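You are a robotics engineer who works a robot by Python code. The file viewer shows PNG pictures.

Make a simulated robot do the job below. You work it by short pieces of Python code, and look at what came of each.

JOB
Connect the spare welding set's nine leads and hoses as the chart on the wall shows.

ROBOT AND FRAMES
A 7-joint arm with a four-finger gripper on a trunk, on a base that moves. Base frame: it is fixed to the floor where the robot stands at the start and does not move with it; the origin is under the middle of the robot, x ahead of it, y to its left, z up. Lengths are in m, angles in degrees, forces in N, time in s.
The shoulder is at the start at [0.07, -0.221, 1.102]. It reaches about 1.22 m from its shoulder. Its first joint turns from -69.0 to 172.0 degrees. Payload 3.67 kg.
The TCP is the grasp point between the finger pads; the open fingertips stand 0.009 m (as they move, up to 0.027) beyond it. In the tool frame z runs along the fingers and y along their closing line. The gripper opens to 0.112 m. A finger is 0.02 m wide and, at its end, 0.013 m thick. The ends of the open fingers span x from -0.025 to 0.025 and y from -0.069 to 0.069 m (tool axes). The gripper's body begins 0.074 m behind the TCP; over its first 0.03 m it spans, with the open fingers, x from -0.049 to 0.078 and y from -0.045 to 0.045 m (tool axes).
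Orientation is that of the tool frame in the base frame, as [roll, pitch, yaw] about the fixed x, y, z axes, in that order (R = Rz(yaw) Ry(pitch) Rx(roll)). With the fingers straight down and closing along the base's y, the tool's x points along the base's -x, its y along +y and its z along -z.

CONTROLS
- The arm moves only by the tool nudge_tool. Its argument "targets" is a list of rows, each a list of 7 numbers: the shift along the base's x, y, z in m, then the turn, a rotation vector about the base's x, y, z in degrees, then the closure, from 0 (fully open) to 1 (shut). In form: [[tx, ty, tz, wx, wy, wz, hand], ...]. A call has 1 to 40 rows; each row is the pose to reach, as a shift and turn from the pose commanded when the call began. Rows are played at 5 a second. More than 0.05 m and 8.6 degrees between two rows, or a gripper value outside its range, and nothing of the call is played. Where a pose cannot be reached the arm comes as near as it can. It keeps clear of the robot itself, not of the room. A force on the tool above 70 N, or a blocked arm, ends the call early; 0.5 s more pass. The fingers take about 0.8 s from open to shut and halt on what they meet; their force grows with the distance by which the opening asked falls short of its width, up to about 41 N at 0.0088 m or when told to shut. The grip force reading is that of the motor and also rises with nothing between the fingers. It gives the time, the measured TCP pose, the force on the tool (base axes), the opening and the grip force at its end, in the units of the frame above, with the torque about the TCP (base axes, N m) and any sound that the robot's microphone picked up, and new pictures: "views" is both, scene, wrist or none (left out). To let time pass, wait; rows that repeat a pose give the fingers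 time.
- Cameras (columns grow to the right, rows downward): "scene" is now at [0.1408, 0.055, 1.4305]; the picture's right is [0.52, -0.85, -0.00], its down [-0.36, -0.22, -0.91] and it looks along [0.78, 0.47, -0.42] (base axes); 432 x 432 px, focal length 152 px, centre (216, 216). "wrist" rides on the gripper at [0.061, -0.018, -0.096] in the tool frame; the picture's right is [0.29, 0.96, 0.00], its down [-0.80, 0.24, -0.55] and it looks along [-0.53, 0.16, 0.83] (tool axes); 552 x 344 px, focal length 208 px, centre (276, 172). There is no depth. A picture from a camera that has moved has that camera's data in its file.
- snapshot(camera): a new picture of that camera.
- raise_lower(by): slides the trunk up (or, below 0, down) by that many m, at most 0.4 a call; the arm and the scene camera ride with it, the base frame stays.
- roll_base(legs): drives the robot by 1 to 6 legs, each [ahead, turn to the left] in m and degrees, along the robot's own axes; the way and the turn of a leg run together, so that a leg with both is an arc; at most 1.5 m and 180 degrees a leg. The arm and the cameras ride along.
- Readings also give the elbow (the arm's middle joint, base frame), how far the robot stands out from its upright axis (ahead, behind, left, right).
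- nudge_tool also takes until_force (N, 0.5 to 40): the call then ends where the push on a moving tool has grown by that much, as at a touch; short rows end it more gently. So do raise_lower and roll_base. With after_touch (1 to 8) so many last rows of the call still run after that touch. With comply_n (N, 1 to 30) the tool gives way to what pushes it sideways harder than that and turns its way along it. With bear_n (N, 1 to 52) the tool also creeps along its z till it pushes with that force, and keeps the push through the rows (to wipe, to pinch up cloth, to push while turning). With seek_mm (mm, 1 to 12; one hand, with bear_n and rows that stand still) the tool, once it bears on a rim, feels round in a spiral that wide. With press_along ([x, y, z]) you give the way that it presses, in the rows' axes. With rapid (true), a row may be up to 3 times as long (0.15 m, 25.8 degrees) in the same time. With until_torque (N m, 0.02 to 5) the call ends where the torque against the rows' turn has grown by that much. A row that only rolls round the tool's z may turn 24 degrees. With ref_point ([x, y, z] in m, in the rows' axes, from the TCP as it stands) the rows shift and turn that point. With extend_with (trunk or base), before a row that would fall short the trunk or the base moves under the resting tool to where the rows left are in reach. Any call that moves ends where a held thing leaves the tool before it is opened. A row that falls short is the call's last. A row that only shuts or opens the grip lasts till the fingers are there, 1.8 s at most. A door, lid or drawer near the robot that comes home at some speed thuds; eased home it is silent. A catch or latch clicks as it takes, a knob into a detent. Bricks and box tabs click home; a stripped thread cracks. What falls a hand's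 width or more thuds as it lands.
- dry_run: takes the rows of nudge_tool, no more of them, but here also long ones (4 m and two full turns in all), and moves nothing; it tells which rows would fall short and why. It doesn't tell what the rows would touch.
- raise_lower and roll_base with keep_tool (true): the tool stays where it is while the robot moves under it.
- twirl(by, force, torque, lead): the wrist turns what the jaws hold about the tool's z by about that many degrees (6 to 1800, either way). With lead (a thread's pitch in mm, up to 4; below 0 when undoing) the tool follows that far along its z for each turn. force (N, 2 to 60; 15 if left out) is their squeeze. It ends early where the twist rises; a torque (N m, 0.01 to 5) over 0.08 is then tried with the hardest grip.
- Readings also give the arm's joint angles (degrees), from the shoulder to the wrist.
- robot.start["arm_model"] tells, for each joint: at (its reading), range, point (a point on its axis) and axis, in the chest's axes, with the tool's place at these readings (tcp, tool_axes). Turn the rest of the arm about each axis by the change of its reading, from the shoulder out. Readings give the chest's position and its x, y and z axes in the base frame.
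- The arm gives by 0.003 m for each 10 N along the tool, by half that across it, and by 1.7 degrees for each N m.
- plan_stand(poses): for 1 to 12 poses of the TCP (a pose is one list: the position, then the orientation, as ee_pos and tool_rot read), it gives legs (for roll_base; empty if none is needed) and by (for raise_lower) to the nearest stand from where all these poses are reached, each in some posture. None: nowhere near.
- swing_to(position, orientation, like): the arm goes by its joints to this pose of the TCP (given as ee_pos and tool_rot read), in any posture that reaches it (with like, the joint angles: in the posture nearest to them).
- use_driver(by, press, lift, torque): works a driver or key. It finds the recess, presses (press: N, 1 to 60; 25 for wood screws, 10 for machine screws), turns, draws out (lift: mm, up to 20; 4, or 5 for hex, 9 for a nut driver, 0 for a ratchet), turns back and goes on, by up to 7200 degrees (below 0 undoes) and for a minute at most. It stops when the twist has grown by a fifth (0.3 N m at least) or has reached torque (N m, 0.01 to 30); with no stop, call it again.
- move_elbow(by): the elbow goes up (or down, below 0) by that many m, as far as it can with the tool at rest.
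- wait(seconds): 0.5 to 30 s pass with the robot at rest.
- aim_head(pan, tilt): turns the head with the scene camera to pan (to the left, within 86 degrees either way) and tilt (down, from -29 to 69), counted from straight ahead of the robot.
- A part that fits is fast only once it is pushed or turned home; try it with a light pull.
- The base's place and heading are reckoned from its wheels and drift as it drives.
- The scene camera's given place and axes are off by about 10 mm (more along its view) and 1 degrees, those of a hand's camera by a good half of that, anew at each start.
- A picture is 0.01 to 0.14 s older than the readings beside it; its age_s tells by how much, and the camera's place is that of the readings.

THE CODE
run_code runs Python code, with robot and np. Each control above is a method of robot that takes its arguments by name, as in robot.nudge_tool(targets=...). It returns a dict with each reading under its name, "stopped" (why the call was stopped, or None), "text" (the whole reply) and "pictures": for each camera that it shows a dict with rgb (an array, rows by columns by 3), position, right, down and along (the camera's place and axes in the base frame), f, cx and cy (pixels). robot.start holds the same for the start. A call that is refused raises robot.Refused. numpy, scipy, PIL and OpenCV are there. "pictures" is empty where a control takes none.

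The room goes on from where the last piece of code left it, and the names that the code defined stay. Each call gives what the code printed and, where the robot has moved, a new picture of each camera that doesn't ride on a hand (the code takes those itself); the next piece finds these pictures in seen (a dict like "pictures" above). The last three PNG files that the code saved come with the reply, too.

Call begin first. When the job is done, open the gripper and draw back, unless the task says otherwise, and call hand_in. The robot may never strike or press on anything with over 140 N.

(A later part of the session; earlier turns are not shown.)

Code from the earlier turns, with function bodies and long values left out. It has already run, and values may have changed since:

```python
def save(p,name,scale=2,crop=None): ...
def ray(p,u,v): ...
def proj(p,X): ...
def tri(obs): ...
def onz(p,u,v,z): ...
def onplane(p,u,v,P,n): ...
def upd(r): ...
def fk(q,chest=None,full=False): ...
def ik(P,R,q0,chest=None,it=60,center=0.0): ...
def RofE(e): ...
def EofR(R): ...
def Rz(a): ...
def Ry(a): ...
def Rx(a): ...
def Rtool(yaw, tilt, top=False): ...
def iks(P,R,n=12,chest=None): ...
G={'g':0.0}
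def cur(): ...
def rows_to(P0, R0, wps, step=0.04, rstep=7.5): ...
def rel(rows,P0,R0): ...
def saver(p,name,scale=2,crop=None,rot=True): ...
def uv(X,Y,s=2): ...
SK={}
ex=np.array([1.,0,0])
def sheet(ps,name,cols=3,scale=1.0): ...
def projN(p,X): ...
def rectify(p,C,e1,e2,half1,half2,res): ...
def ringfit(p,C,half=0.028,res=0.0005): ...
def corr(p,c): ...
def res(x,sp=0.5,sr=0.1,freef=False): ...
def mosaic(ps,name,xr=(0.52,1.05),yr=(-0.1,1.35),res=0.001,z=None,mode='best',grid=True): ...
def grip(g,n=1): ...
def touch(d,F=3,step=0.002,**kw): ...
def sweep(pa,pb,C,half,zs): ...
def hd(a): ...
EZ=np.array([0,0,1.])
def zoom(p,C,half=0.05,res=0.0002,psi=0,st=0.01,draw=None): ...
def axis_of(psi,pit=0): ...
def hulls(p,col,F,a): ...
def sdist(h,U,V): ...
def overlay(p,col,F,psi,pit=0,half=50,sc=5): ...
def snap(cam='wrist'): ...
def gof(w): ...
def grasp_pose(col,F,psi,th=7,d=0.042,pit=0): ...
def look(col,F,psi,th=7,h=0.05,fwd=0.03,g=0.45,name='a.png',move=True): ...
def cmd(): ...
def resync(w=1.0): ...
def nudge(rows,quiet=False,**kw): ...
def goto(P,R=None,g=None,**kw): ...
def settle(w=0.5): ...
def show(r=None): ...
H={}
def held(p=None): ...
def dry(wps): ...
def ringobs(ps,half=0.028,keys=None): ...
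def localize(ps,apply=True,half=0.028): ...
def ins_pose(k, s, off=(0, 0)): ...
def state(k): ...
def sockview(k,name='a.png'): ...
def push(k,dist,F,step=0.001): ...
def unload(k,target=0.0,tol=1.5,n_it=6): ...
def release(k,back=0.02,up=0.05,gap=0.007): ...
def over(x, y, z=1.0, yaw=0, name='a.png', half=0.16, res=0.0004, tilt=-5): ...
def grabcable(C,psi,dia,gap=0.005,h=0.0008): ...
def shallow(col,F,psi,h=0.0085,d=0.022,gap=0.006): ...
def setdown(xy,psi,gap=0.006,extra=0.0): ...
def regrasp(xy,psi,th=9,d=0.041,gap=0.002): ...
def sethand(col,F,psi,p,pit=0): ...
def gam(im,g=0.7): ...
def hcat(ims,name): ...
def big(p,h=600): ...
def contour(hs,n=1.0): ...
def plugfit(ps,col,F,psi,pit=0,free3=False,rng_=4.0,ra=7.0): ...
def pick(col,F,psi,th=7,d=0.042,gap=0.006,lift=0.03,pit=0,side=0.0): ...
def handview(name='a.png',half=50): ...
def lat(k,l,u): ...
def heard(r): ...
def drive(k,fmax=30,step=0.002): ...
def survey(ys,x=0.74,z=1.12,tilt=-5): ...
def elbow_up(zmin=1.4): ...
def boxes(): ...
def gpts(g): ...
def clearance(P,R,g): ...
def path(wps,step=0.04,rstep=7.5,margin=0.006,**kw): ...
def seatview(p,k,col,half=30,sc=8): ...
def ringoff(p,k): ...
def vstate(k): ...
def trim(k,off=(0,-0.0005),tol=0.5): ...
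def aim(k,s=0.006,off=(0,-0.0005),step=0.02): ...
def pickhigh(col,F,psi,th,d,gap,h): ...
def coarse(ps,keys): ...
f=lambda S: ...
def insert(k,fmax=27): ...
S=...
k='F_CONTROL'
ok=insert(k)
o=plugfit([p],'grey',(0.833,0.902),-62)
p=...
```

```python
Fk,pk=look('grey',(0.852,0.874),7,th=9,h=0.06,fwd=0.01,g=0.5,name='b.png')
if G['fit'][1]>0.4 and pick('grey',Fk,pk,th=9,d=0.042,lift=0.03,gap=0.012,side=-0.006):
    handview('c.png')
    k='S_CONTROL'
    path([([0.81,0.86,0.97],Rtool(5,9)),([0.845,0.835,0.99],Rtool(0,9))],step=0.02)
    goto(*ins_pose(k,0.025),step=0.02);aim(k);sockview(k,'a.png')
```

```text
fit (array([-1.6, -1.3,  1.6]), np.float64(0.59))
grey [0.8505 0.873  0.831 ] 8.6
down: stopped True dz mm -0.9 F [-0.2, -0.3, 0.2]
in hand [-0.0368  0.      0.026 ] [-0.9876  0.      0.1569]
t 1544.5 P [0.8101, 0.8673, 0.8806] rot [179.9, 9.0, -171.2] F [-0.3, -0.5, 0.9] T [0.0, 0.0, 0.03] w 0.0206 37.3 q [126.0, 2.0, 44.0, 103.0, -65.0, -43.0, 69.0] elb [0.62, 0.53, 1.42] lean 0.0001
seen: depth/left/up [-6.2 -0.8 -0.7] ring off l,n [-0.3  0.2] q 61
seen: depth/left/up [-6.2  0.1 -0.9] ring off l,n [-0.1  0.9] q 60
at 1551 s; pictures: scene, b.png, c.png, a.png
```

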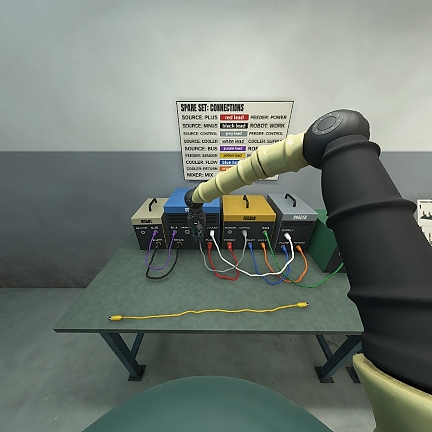

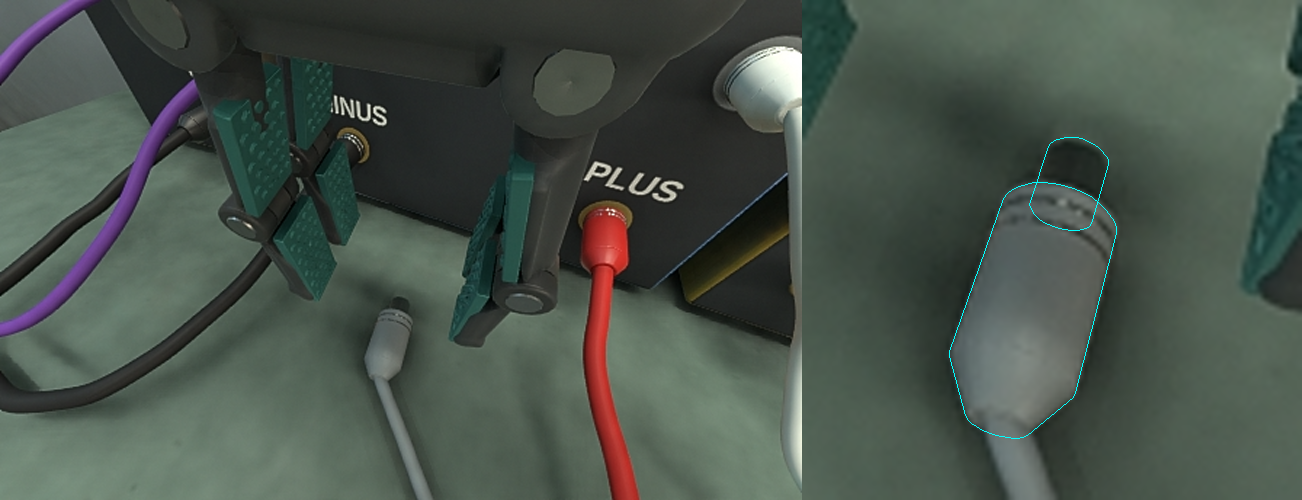

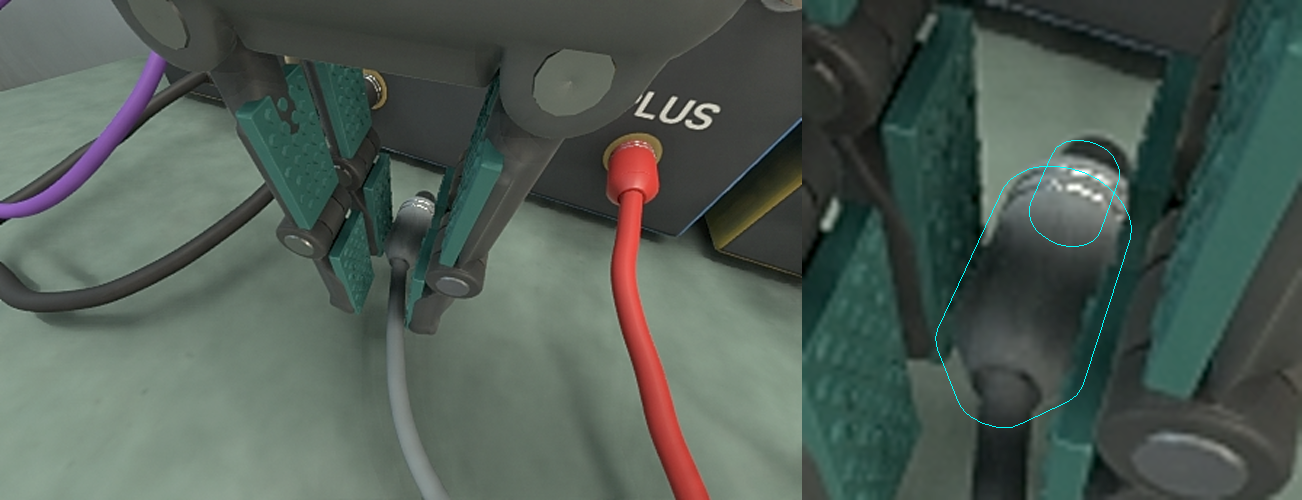

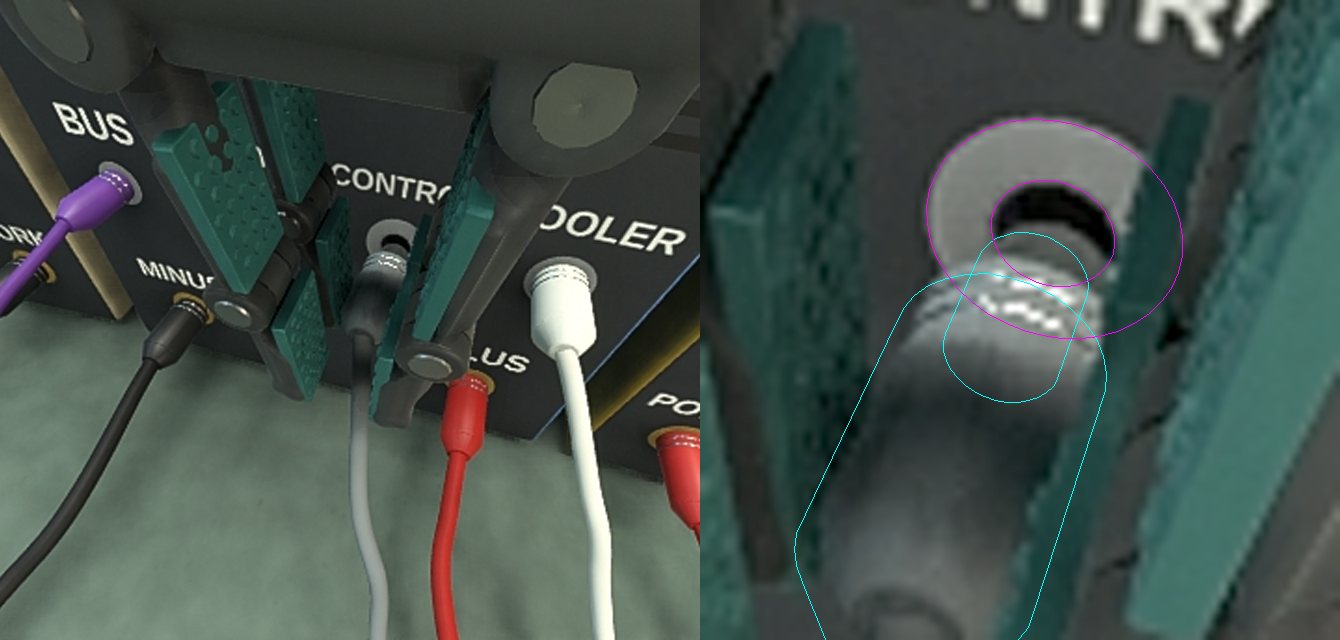

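```python
H['F']=H['F']+H['a']*0.002
lat(k,0.0003,0.0002)
ok=insert(k);print(ok);sockview(k,'b.png')
if ok:
    release(k,gap=0.006);path([([0.80,0.82,1.09],Rtool(0,5)),([0.70,0.8,1.1],Rtool(0,0))])
    TS=survey([1.05,0.78,0.5],x=0.66,z=1.1);mosaic(TS,'a.png',xr=(0.5,1.02),yr=(0.05,1.35));show()
```

```text
!! stopped in row 12: the force on the tool changed by as much as was asked; the commanded pose now lies on the row's line, as far along as the tool got
tip depth/left/up mm [4.9 2.9 0.5] of 13.0 F [-1.2  0.9  0.7] T [0.08, 0.0, 0.08] w 0.0206
  4.9:5(2,1)   6.7:4(1,-0)   7.2:6(1,0)   7.0:9(0,0) 
tip depth/left/up mm [ 7.   0.9 -0. ] of 13.0 F [-9.3  0.4  0. ] T [0.0, 0.14, -0.02] w 0.0206
  7.6:13(2,1)   11.7:8(-0,0)   12.8:13(-1,-0) heard: snap   12.7:17(-1,-0) 
tip depth/left/up mm [12.7  1.2 -0.1] of 13.0 F [-16.6  -0.4  -0.2] T [0.03, 0.26, 0.04] w 0.0206
tip depth/left/up mm [12.6  1.2 -0.2] of 13.0 F [4.4 1.  0.1] T [0.07, -0.07, 0.03] w 0.0206
tip depth/left/up mm [12.7  1.2 -0.3] of 13.0 F [0.8 0.8 1.2] T [0.0, -0.07, 0.03] w 0.0206
True
t 1573.2 P [0.66, 0.4996, 1.1022] rot [-180.0, -5.1, 179.9] F [-0.7, -0.2, 0.0] T [-0.01, -0.01, -0.01] w 0.1121 0.0 q [152.0, 50.0, 40.0, 124.0, -54.0, -78.0, 52.0] elb [0.37, 0.15, 1.43] lean 0.0002
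at 1573 s; pictures: scene, b.png, a.png
```

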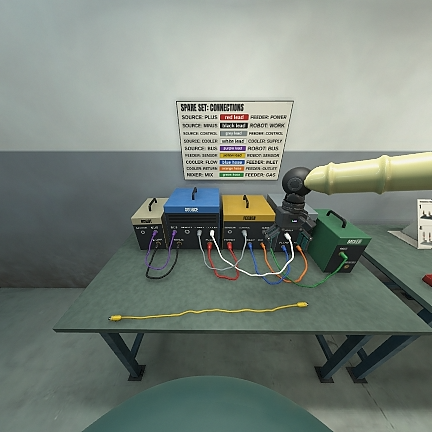

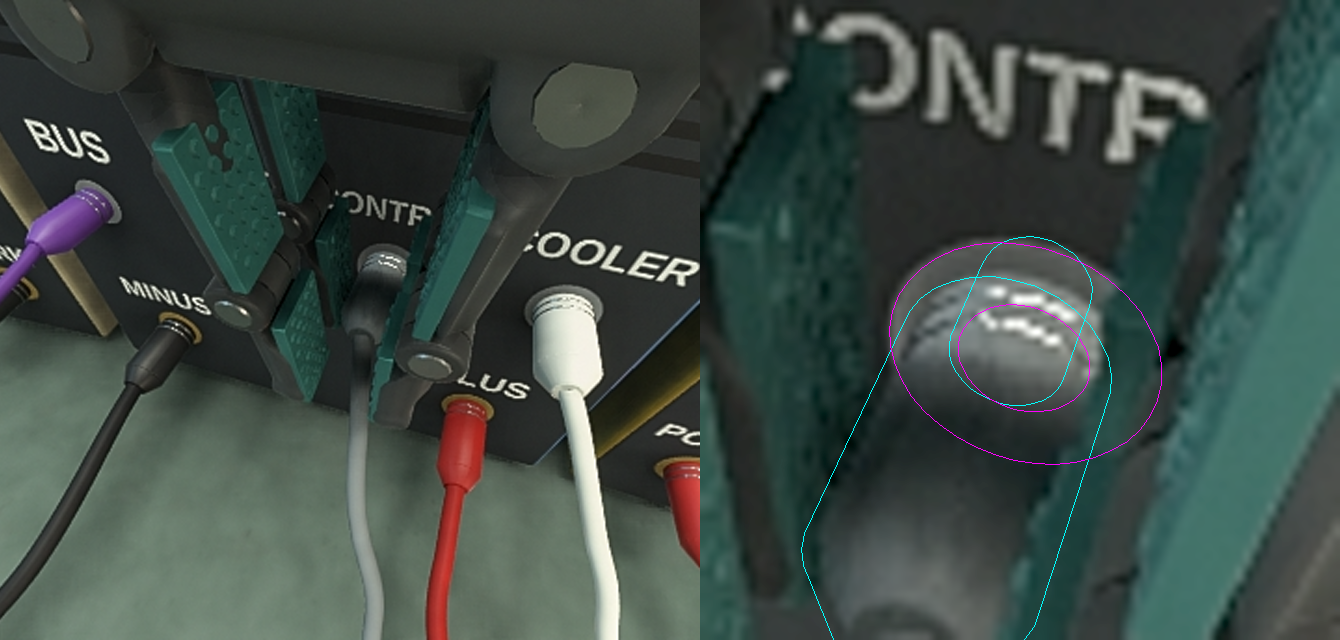

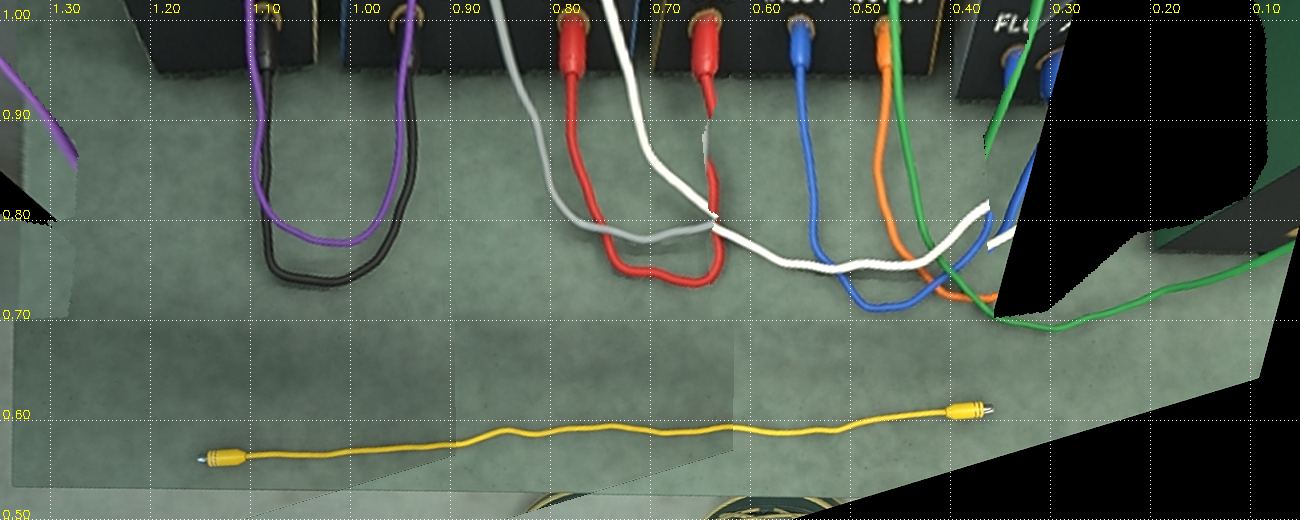

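```python
path([([0.64,0.85,1.02],Rtool(45,5),0.45),([0.58,1.1,0.95],Rtool(90,7),0.45)])
Fk,pk=look('yellow',(0.562,1.141),92,name='b.png')
if G['fit'][1]>0.5 and pick('yellow',Fk,pk,th=7,d=0.0425,lift=0.03):
    handview('c.png')
    wps=[([0.62,1.16,0.92],Rtool(70,7)),([0.72,1.19,0.96],Rtool(55,7)),([0.80,1.19,0.99],Rtool(35,7))]
    if dry(wps+[ins_pose('R_SENSOR',-0.012)]):
        path(wps,step=0.015,rstep=4);settle();show()
        S=snap('scene');save(S,'a.png',3.5,(50,180,390,350))
```

```text
fit (array([ 2.1, -2.1,  2. ]), np.float64(0.73))
yellow [0.5634 1.1431 0.8285] 94.0
down: stopped True dz mm -0.3 F [-0.9, 0.9, -0.6]
in hand [-0.0404  0.      0.0268] [-0.9928  0.      0.1194]
t 1589.1 P [0.5663, 1.1001, 0.8791] rot [179.9, 6.9, -86.0] F [-1.0, -0.7, -0.3] T [-0.01, -0.01, -0.01] w 0.016 41.1 q [117.0, -12.0, 67.0, 105.0, -70.0, -51.0, 11.0] elb [0.64, 0.67, 1.34] lean 0.0
every row is in reach
t 1594.4 P [0.8004, 1.1894, 0.9911] rot [-180.0, 7.6, -144.7] F [-0.7, 0.6, 0.0] T [0.0, 0.01, 0.03] w 0.016 40.8 q [118.0, -21.0, 64.0, 66.0, -54.0, -66.0, 39.0] elb [0.61, 0.74, 1.34] lean -0.0001
at 1594 s; pictures: scene, b.png, c.png, a.png
```

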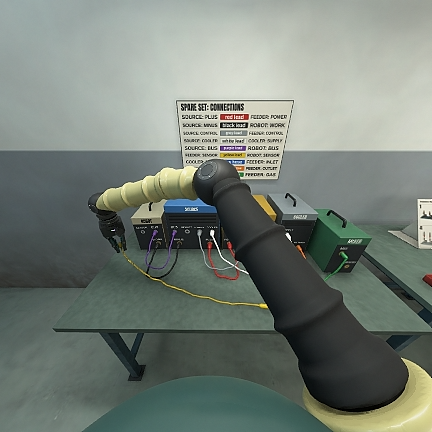

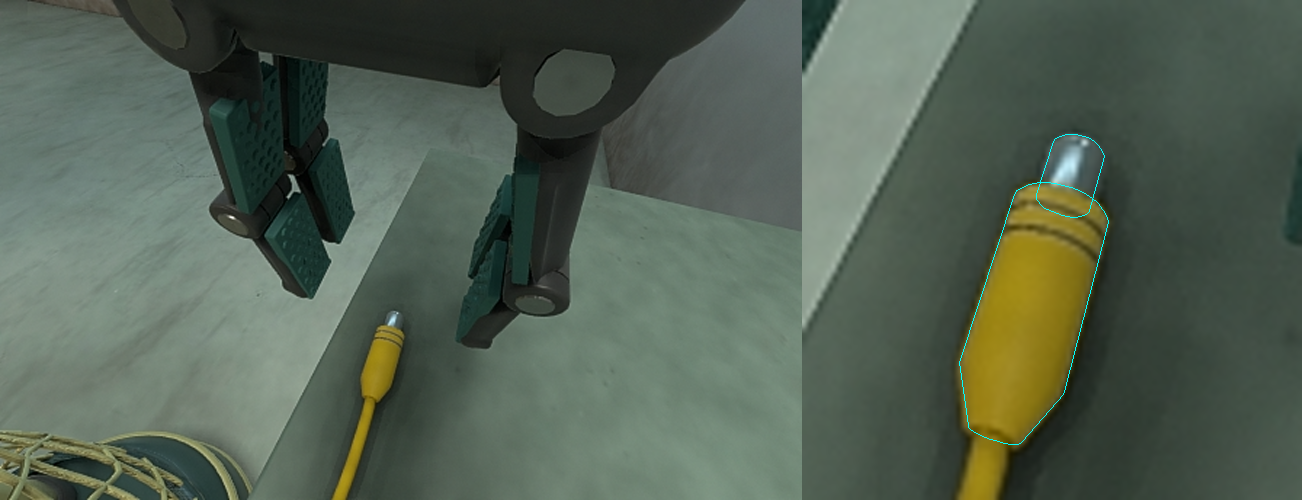

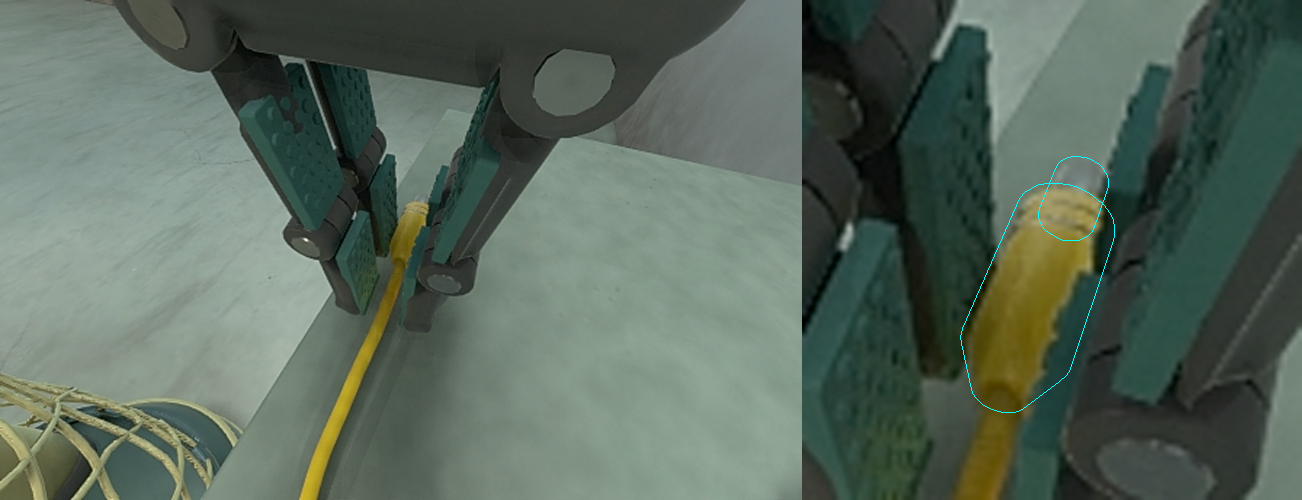

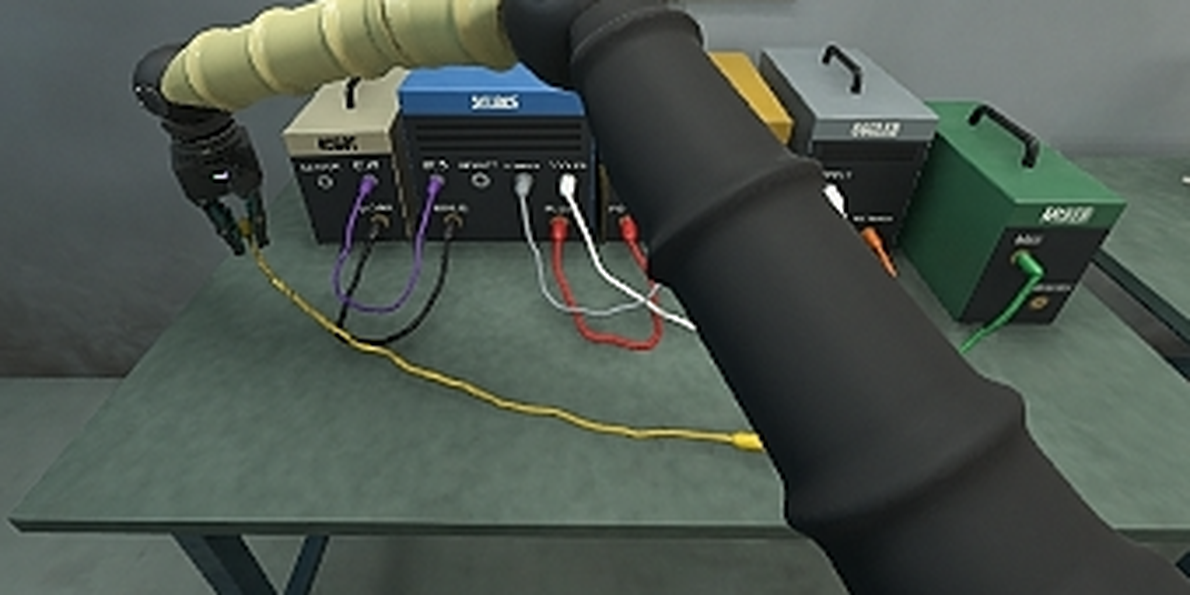

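```python
k='R_SENSOR'
path([([0.85,1.17,0.99],Rtool(20,7)),ins_pose(k,0.02)],step=0.012,rstep=3);aim(k);sockview(k);show()
```

```text
seen: depth/left/up [-6.9 -1.1 -0.9] ring off l,n [0.  1.3] q 62
seen: depth/left/up [-7.9 -0.8 -0.8] ring off l,n [0.1 0.9] q 60
seen: depth/left/up [-7.8  0.3 -0.3] ring off l,n [0.5 1.3] q 61
t 1601.7 P [0.8823, 1.1441, 0.9828] rot [179.9, 6.4, -176.8] F [-0.5, 0.3, -0.2] T [0.0, 0.02, 0.04] w 0.016 40.4 q [116.0, -21.0, 56.0, 57.0, -50.0, -69.0, 61.0] elb [0.62, 0.74, 1.32] lean -0.0001
at 1602 s; pictures: scene, a.png
```

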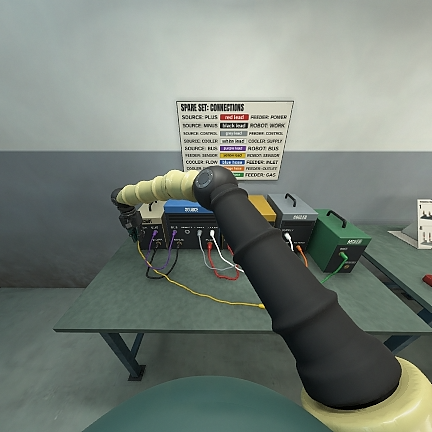

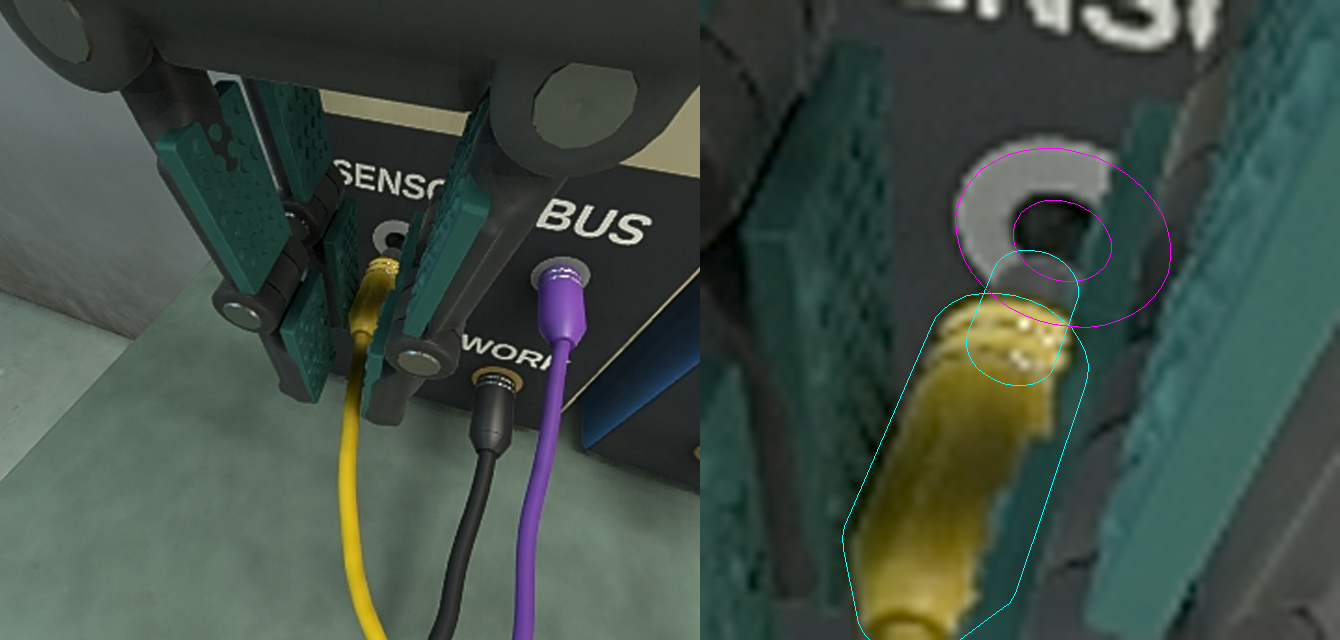

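```python
print(k, cur())
ok=insert(k); sockview(k,'b.png')
print(ok)
```

```text
R_SENSOR (array([0.8823, 1.1441, 0.9828]), array([[-0.9922, -0.0565,  0.111 ],
       [-0.056 ,  0.9984,  0.0072],
       [-0.1112,  0.0009, -0.9938]]))
tip depth/left/up mm [4.5 1.9 0. ] of 11.0 F [-1.8  1.7 -0.9] T [0.04, 0.0, 0.1] w 0.016
  5.7:3(2,0)   6.9:3(-0,1)   8.9:6(-2,3)   9.3:6(0,2)   8.9:10(-1,1) 
tip depth/left/up mm [ 8.9  2.5 -0.7] of 11.0 F [-10.2  -1.4   1. ] T [-0.07, 0.16, -0.05] w 0.016
  11.9:7(-2,2)   12.6:9(-0,-1) heard: snap   12.9:12(-1,-1) 
tip depth/left/up mm [12.9  3.  -0.5] of 11.0 F [-15.2  -2.7  -0.9] T [-0.04, 0.26, -0.03] w 0.016
tip depth/left/up mm [12.8  3.1 -0.3] of 11.0 F [ 4.4  3.6 -0.8] T [0.06, -0.04, 0.13] w 0.016
tip depth/left/up mm [12.9  3.1 -0.3] of 11.0 F [-0.2  2.7 -1.9] T [0.02, 0.09, 0.13] w 0.016
True
at 1614 s; pictures: scene, b.png
```

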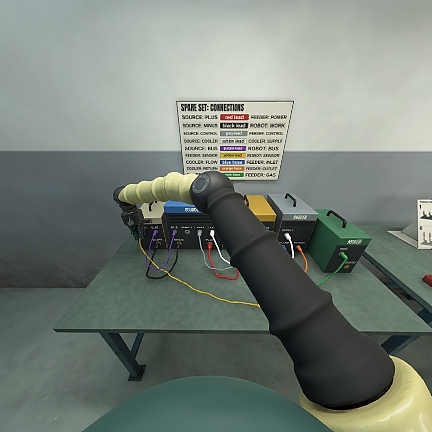

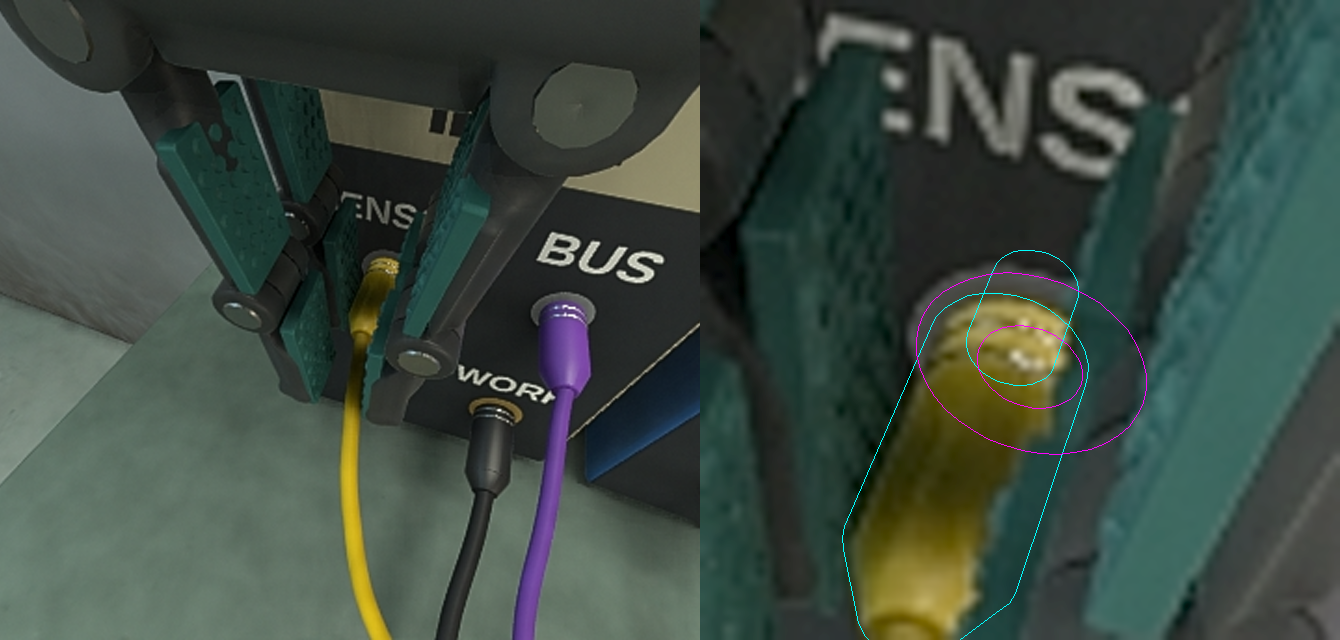

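```python
import inspect
release(k,gap=0.006)
print(cur())
```

```text
(array([0.8824, 1.1427, 1.0338]), array([[-0.9923, -0.0541,  0.1113],
       [-0.0537,  0.9985,  0.006 ],
       [-0.1115, -0.    , -0.9938]]))
at 1617 s; pictures: scene
```

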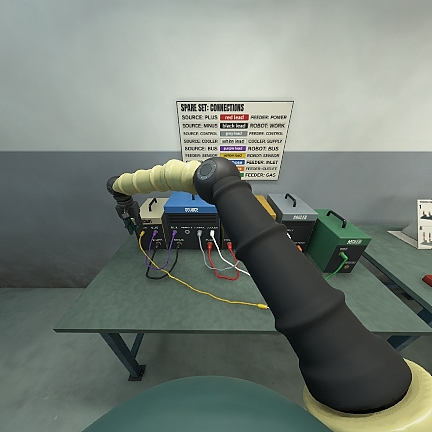

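```python
P,R=cmd()
wps=[(np.array([0.82,1.13,1.08]),R),(np.array([0.70,0.9,1.08]),Rtool(-30,0)),(np.array([0.62,0.60,1.05]),Rtool(-90,-5))]
print(dry(wps))
r=path(wps); settle(); show()
p=over(0.61,0.58,z=0.99,yaw=-90,half=0.12,res=0.0003); show()
```

```text
every row is in reach
True
t 1621.8 P [0.6203, 0.5985, 1.0509] rot [180.0, -5.1, 90.0] F [-0.7, 0.4, 0.3] T [0.01, -0.01, 0.01] w 0.0277 0.0 q [163.0, 25.0, 24.0, 134.0, -37.0, -44.0, 135.0] elb [0.36, 0.32, 1.58] lean 0.0004
t 1623.6 P [0.6103, 0.5509, 0.99] rot [-179.9, -5.0, 90.0] F [-0.3, -0.3, 0.3] T [-0.03, -0.02, -0.02] w 0.1116 0.1 q [160.0, 26.0, 15.0, 137.0, -44.0, -36.0, 134.0] elb [0.37, 0.31, 1.56] lean 0.0003
at 1624 s; pictures: scene, a.png
```

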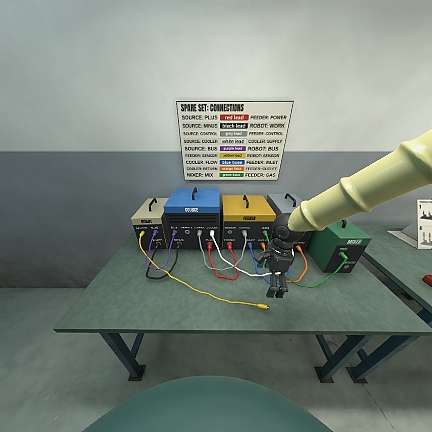

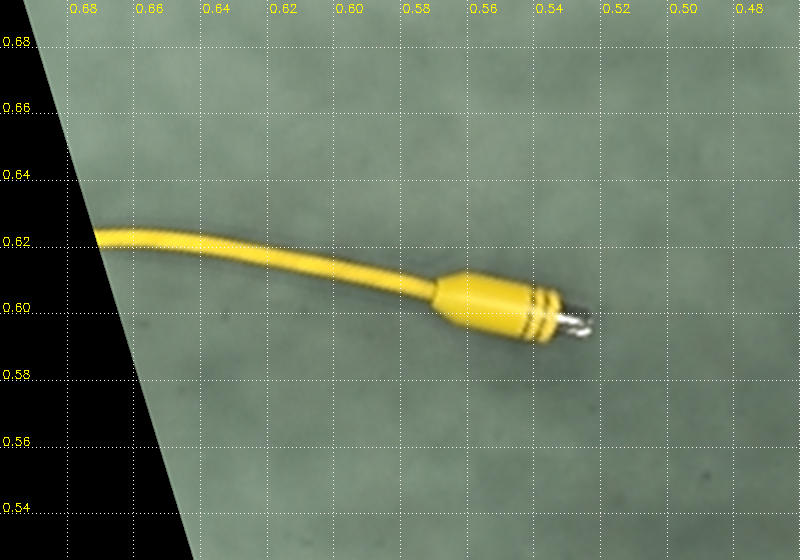

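```python
Fk,pk=look('yellow',(0.599,0.533),-101); print(G['fit'][1]); show()
```

```text
fit (array([-1.8, -0.4, -0.1]), np.float64(0.73))
yellow [0.5989 0.5349 0.8285] -101.1
0.73
t 1625.1 P [0.5977, 0.5254, 0.8988] rot [179.9, 7.0, 78.9] F [0.1, -0.9, -1.4] T [0.0, -0.03, 0.0] w 0.0613 0.0 q [152.0, 7.0, 8.0, 139.0, -49.0, -22.0, 151.0] elb [0.46, 0.46, 1.57] lean 0.0009
at 1625 s; pictures: scene, a.png
```

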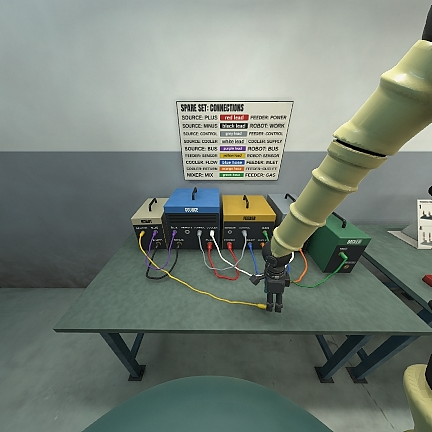

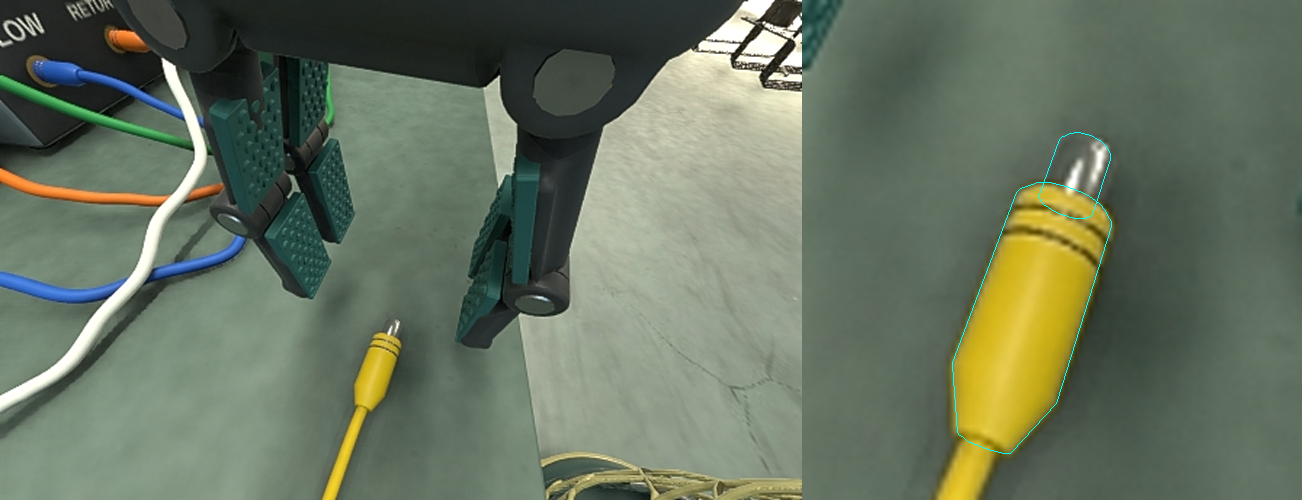

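```python
ok=pick('yellow',Fk,pk,th=7,d=0.0425); print(ok); handview()
```

```text
down: stopped True dz mm -0.4 F [-0.2, 0.0, 0.5]
in hand [-0.0399  0.      0.0271] [-0.9925  0.      0.1219]
t 1636.8 P [0.6059, 0.5771, 0.8808] rot [180.0, 7.0, 78.9] F [0.0, -0.4, -0.2] T [-0.02, -0.02, 0.03] w 0.0157 40.6 q [149.0, -1.0, 11.0, 137.0, -38.0, -18.0, 148.0] elb [0.48, 0.54, 1.56] lean 0.0002
True
at 1637 s; pictures: scene, a.png
```

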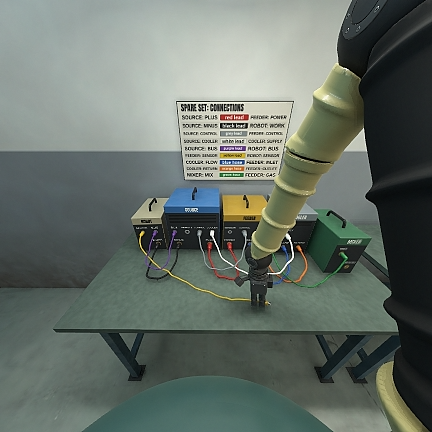

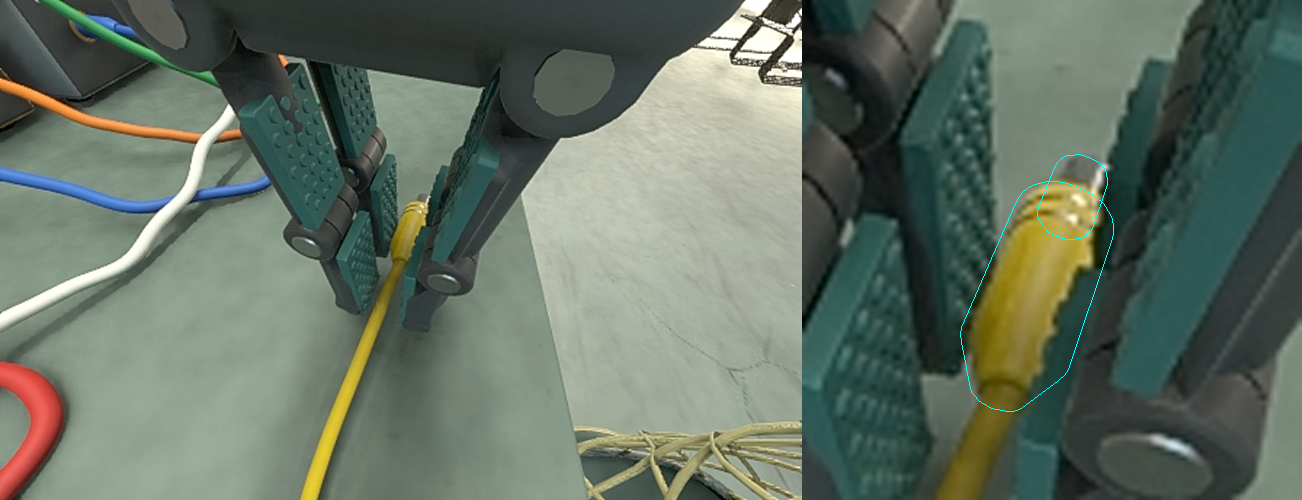

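```python
k='F_SENSOR'
Pi,Ri=ins_pose(k,0.025); print(Pi)
wps=[(np.array([0.62,0.63,0.95]),Rtool(-90,7)),(np.array([0.66,0.68,1.01]),Rtool(-50,7)),(np.array([0.76,0.665,1.01]),Rtool(0,7)),(Pi+np.array([-0.03,0,0.01]),Ri)]
print(dry(wps))
r=path(wps,step=0.025); settle(); show(); handview()
```

```text
[0.8636 0.6606 0.9831]
every row is in reach
True
t 1642.1 P [0.8348, 0.6599, 0.9917] rot [-179.8, 7.3, 179.4] F [0.0, 1.1, -1.1] T [0.0, -0.04, 0.0] w 0.0157 41.5 q [136.0, 22.0, 39.0, 109.0, -60.0, -52.0, 59.0] elb [0.54, 0.35, 1.47] lean 0.0002
at 1642 s; pictures: scene, a.png
```

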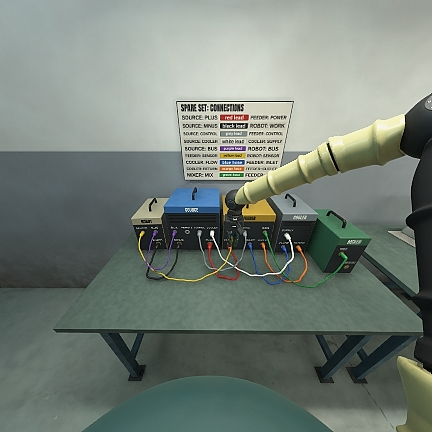

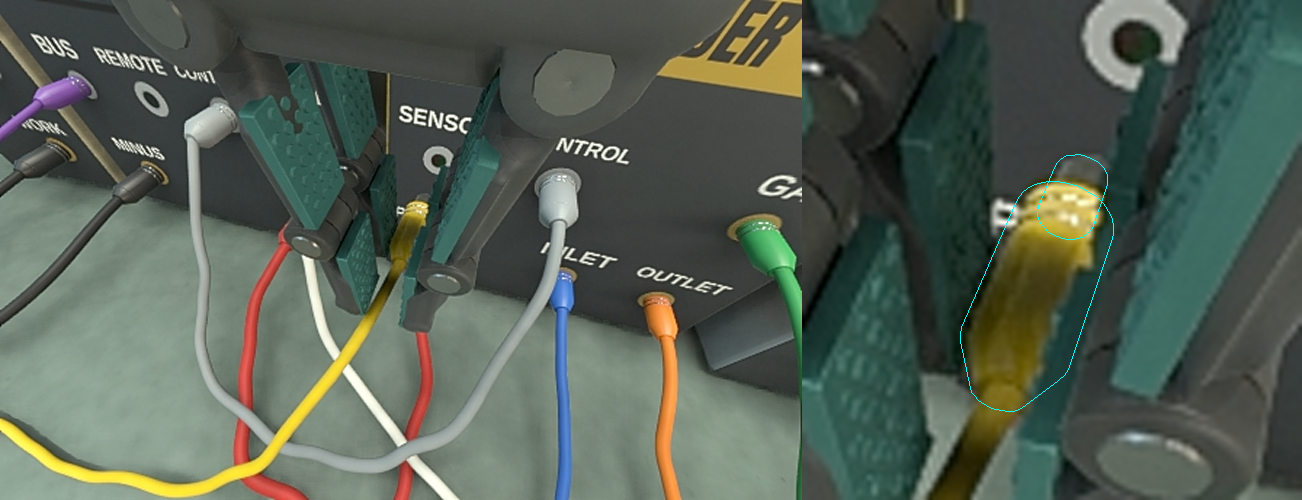

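```python
goto(*ins_pose(k,0.025),step=0.02); aim(k); sockview(k); show()
```

```text
seen: depth/left/up [-7.3 -0.8  0. ] ring off l,n [0.7 0.4] q 65
seen: depth/left/up [-7.7  0.2 -0.6] ring off l,n [0.4 1.1] q 66
t 1646.1 P [0.882, 0.6612, 0.9825] rot [179.7, 6.8, 179.3] F [0.6, 0.7, -0.8] T [-0.03, -0.01, 0.0] w 0.0157 40.3 q [132.0, 22.0, 40.0, 102.0, -58.0, -53.0, 55.0] elb [0.57, 0.36, 1.44] lean 0.0003
at 1646 s; pictures: scene, a.png
```

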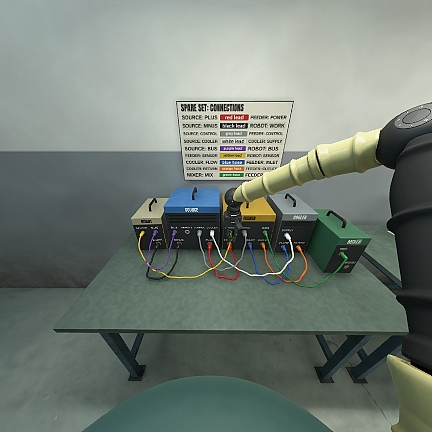

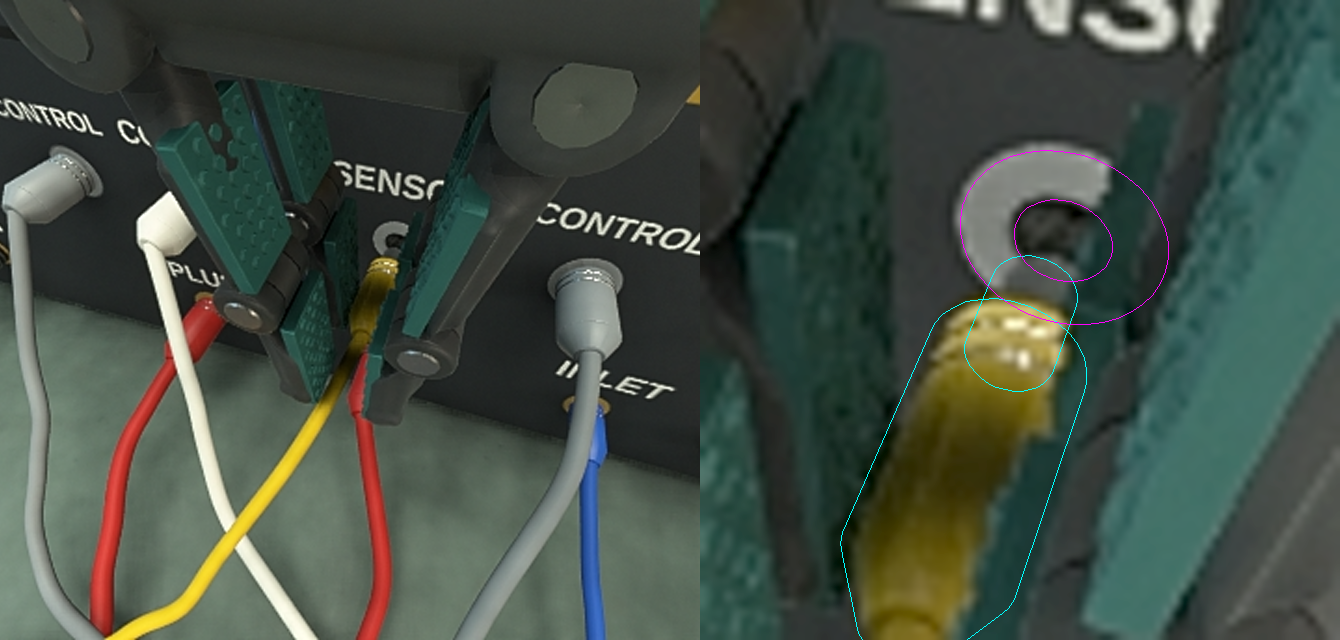

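```python
ok=insert(k); sockview(k,'b.png'); print(ok)
```

```text
tip depth/left/up mm [ 3.   0.8 -1.2] of 11.0 F [-3.2  2.9  0.6] T [0.07, 0.01, 0.18] w 0.0157
  4.9:3(2,-0)   5.1:4(2,0)   7.8:8(0,2)   8.3:8(2,-2) 
tip depth/left/up mm [ 8.3  1.5 -0.5] of 11.0 F [-8.4  1.7 -1.9] T [0.02, 0.25, 0.05] w 0.0157
  10.1:8(1,-1)   10.7:9(1,-0) heard: snap   12.1:12(-0,0) 
tip depth/left/up mm [12.1  0.9 -0.4] of 11.0 F [-16.1  -0.3  -1.3] T [0.0, 0.29, 0.02] w 0.0157
tip depth/left/up mm [11.9  2.  -0.7] of 11.0 F [ 4.4  0.9 -2.1] T [0.0, -0.06, 0.02] w 0.0157
tip depth/left/up mm [11.8  2.1 -0.7] of 11.0 F [-0.5  1.3 -1.4] T [0.03, 0.04, 0.04] w 0.0157
True
at 1657 s; pictures: scene, b.png
```

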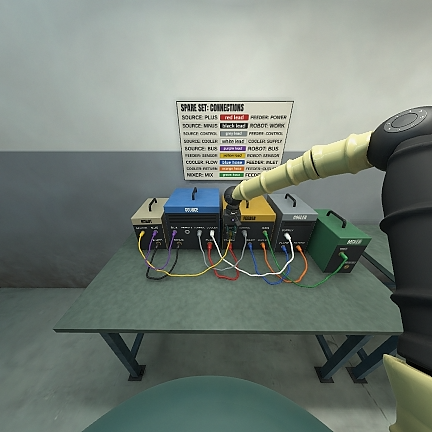

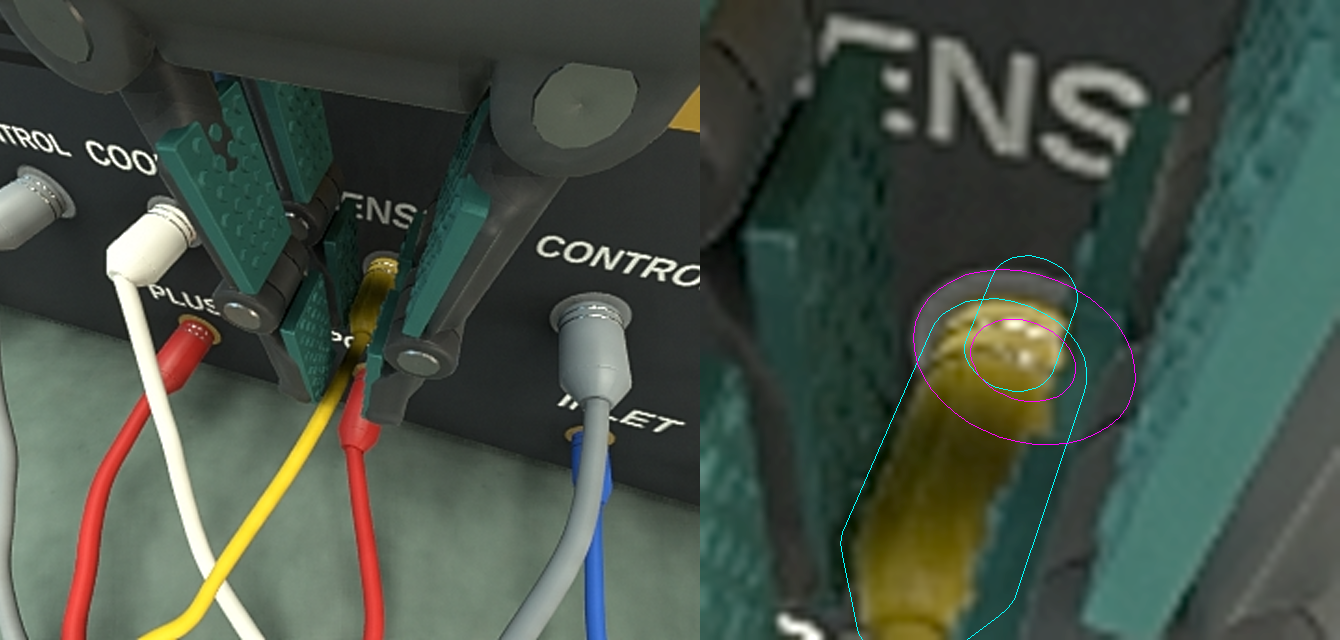

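```python
release(k,gap=0.006)
P,R=cmd()
r=path([(np.array([0.80,0.66,1.08]),R)]); settle(); show()
print({a:np.round(b,3).tolist() for a,b in SK.items()})
```

```text
t 1661.2 P [0.799, 0.6605, 1.0799] rot [179.7, 6.6, 179.2] F [0.4, 0.4, -0.5] T [0.0, 0.03, 0.02] w 0.0286 0.0 q [143.0, 25.0, 42.0, 111.0, -54.0, -58.0, 57.0] elb [0.49, 0.32, 1.5] lean 0.0002
{'R_SENSOR': [0.943, 1.147, 0.961], 'R_BUS': [0.947, 1.077, 0.961], 'R_WORK': [0.947, 1.077, 0.876], 'S_BUS': [0.947, 0.969, 0.961], 'S_REMOTE': [0.946, 0.899, 0.961], 'S_CONTROL': [0.945, 0.829, 0.961], 'S_COOLER': [0.944, 0.759, 0.961], 'S_MINUS': [0.947, 0.954, 0.876], 'S_PLUS': [0.944, 0.774, 0.876], 'F_CONTROL': [0.941, 0.579, 0.961], 'F_POWER': [0.943, 0.659, 0.876], 'F_INLET': [0.941, 0.539, 0.876], 'F_OUTLET': [0.94, 0.464, 0.876], 'C_FLOW': [0.913, 0.349, 0.876], 'F_SENSOR': [0.943, 0.659, 0.961], 'F_GAS': [0.94, 0.464, 0.961], 'C_RETURN': [0.914, 0.264, 0.876], 'C_SUPPLY': [0.913, 0.349, 0.961], 'M_MIX': [0.767, 0.161, 0.961], 'M_ARGON': [0.766, 0.1, 0.876]}
at 1661 s; pictures: scene
```

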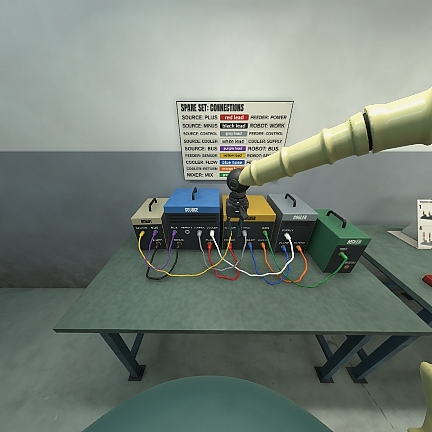

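```python
INS=[]
R7=Rtool(0,10)
for y in (0.70,0.86,1.00,1.11):
    w=[(np.array([0.845,y,1.035]),R7,0.0)]
    d_=dry(w)
    r=path(w); settle(); INS.append(snap())
    if r['stopped']: print('stopped',r['stopped']);break
show()
sheet(INS[::-1],'a.png',2,1.45)
```

```text
every row is in reach
every row is in reach
every row is in reach
every row is in reach
t 1667.6 P [0.8448, 1.1086, 1.0351] rot [180.0, 10.0, -179.7] F [0.3, 0.5, -0.1] T [-0.01, -0.01, 0.0] w 0.1118 0.1 q [127.0, -17.0, 55.0, 70.0, -47.0, -64.0, 68.0] elb [0.59, 0.71, 1.41] lean 0.0004
at 1668 s; pictures: scene, a.png
```

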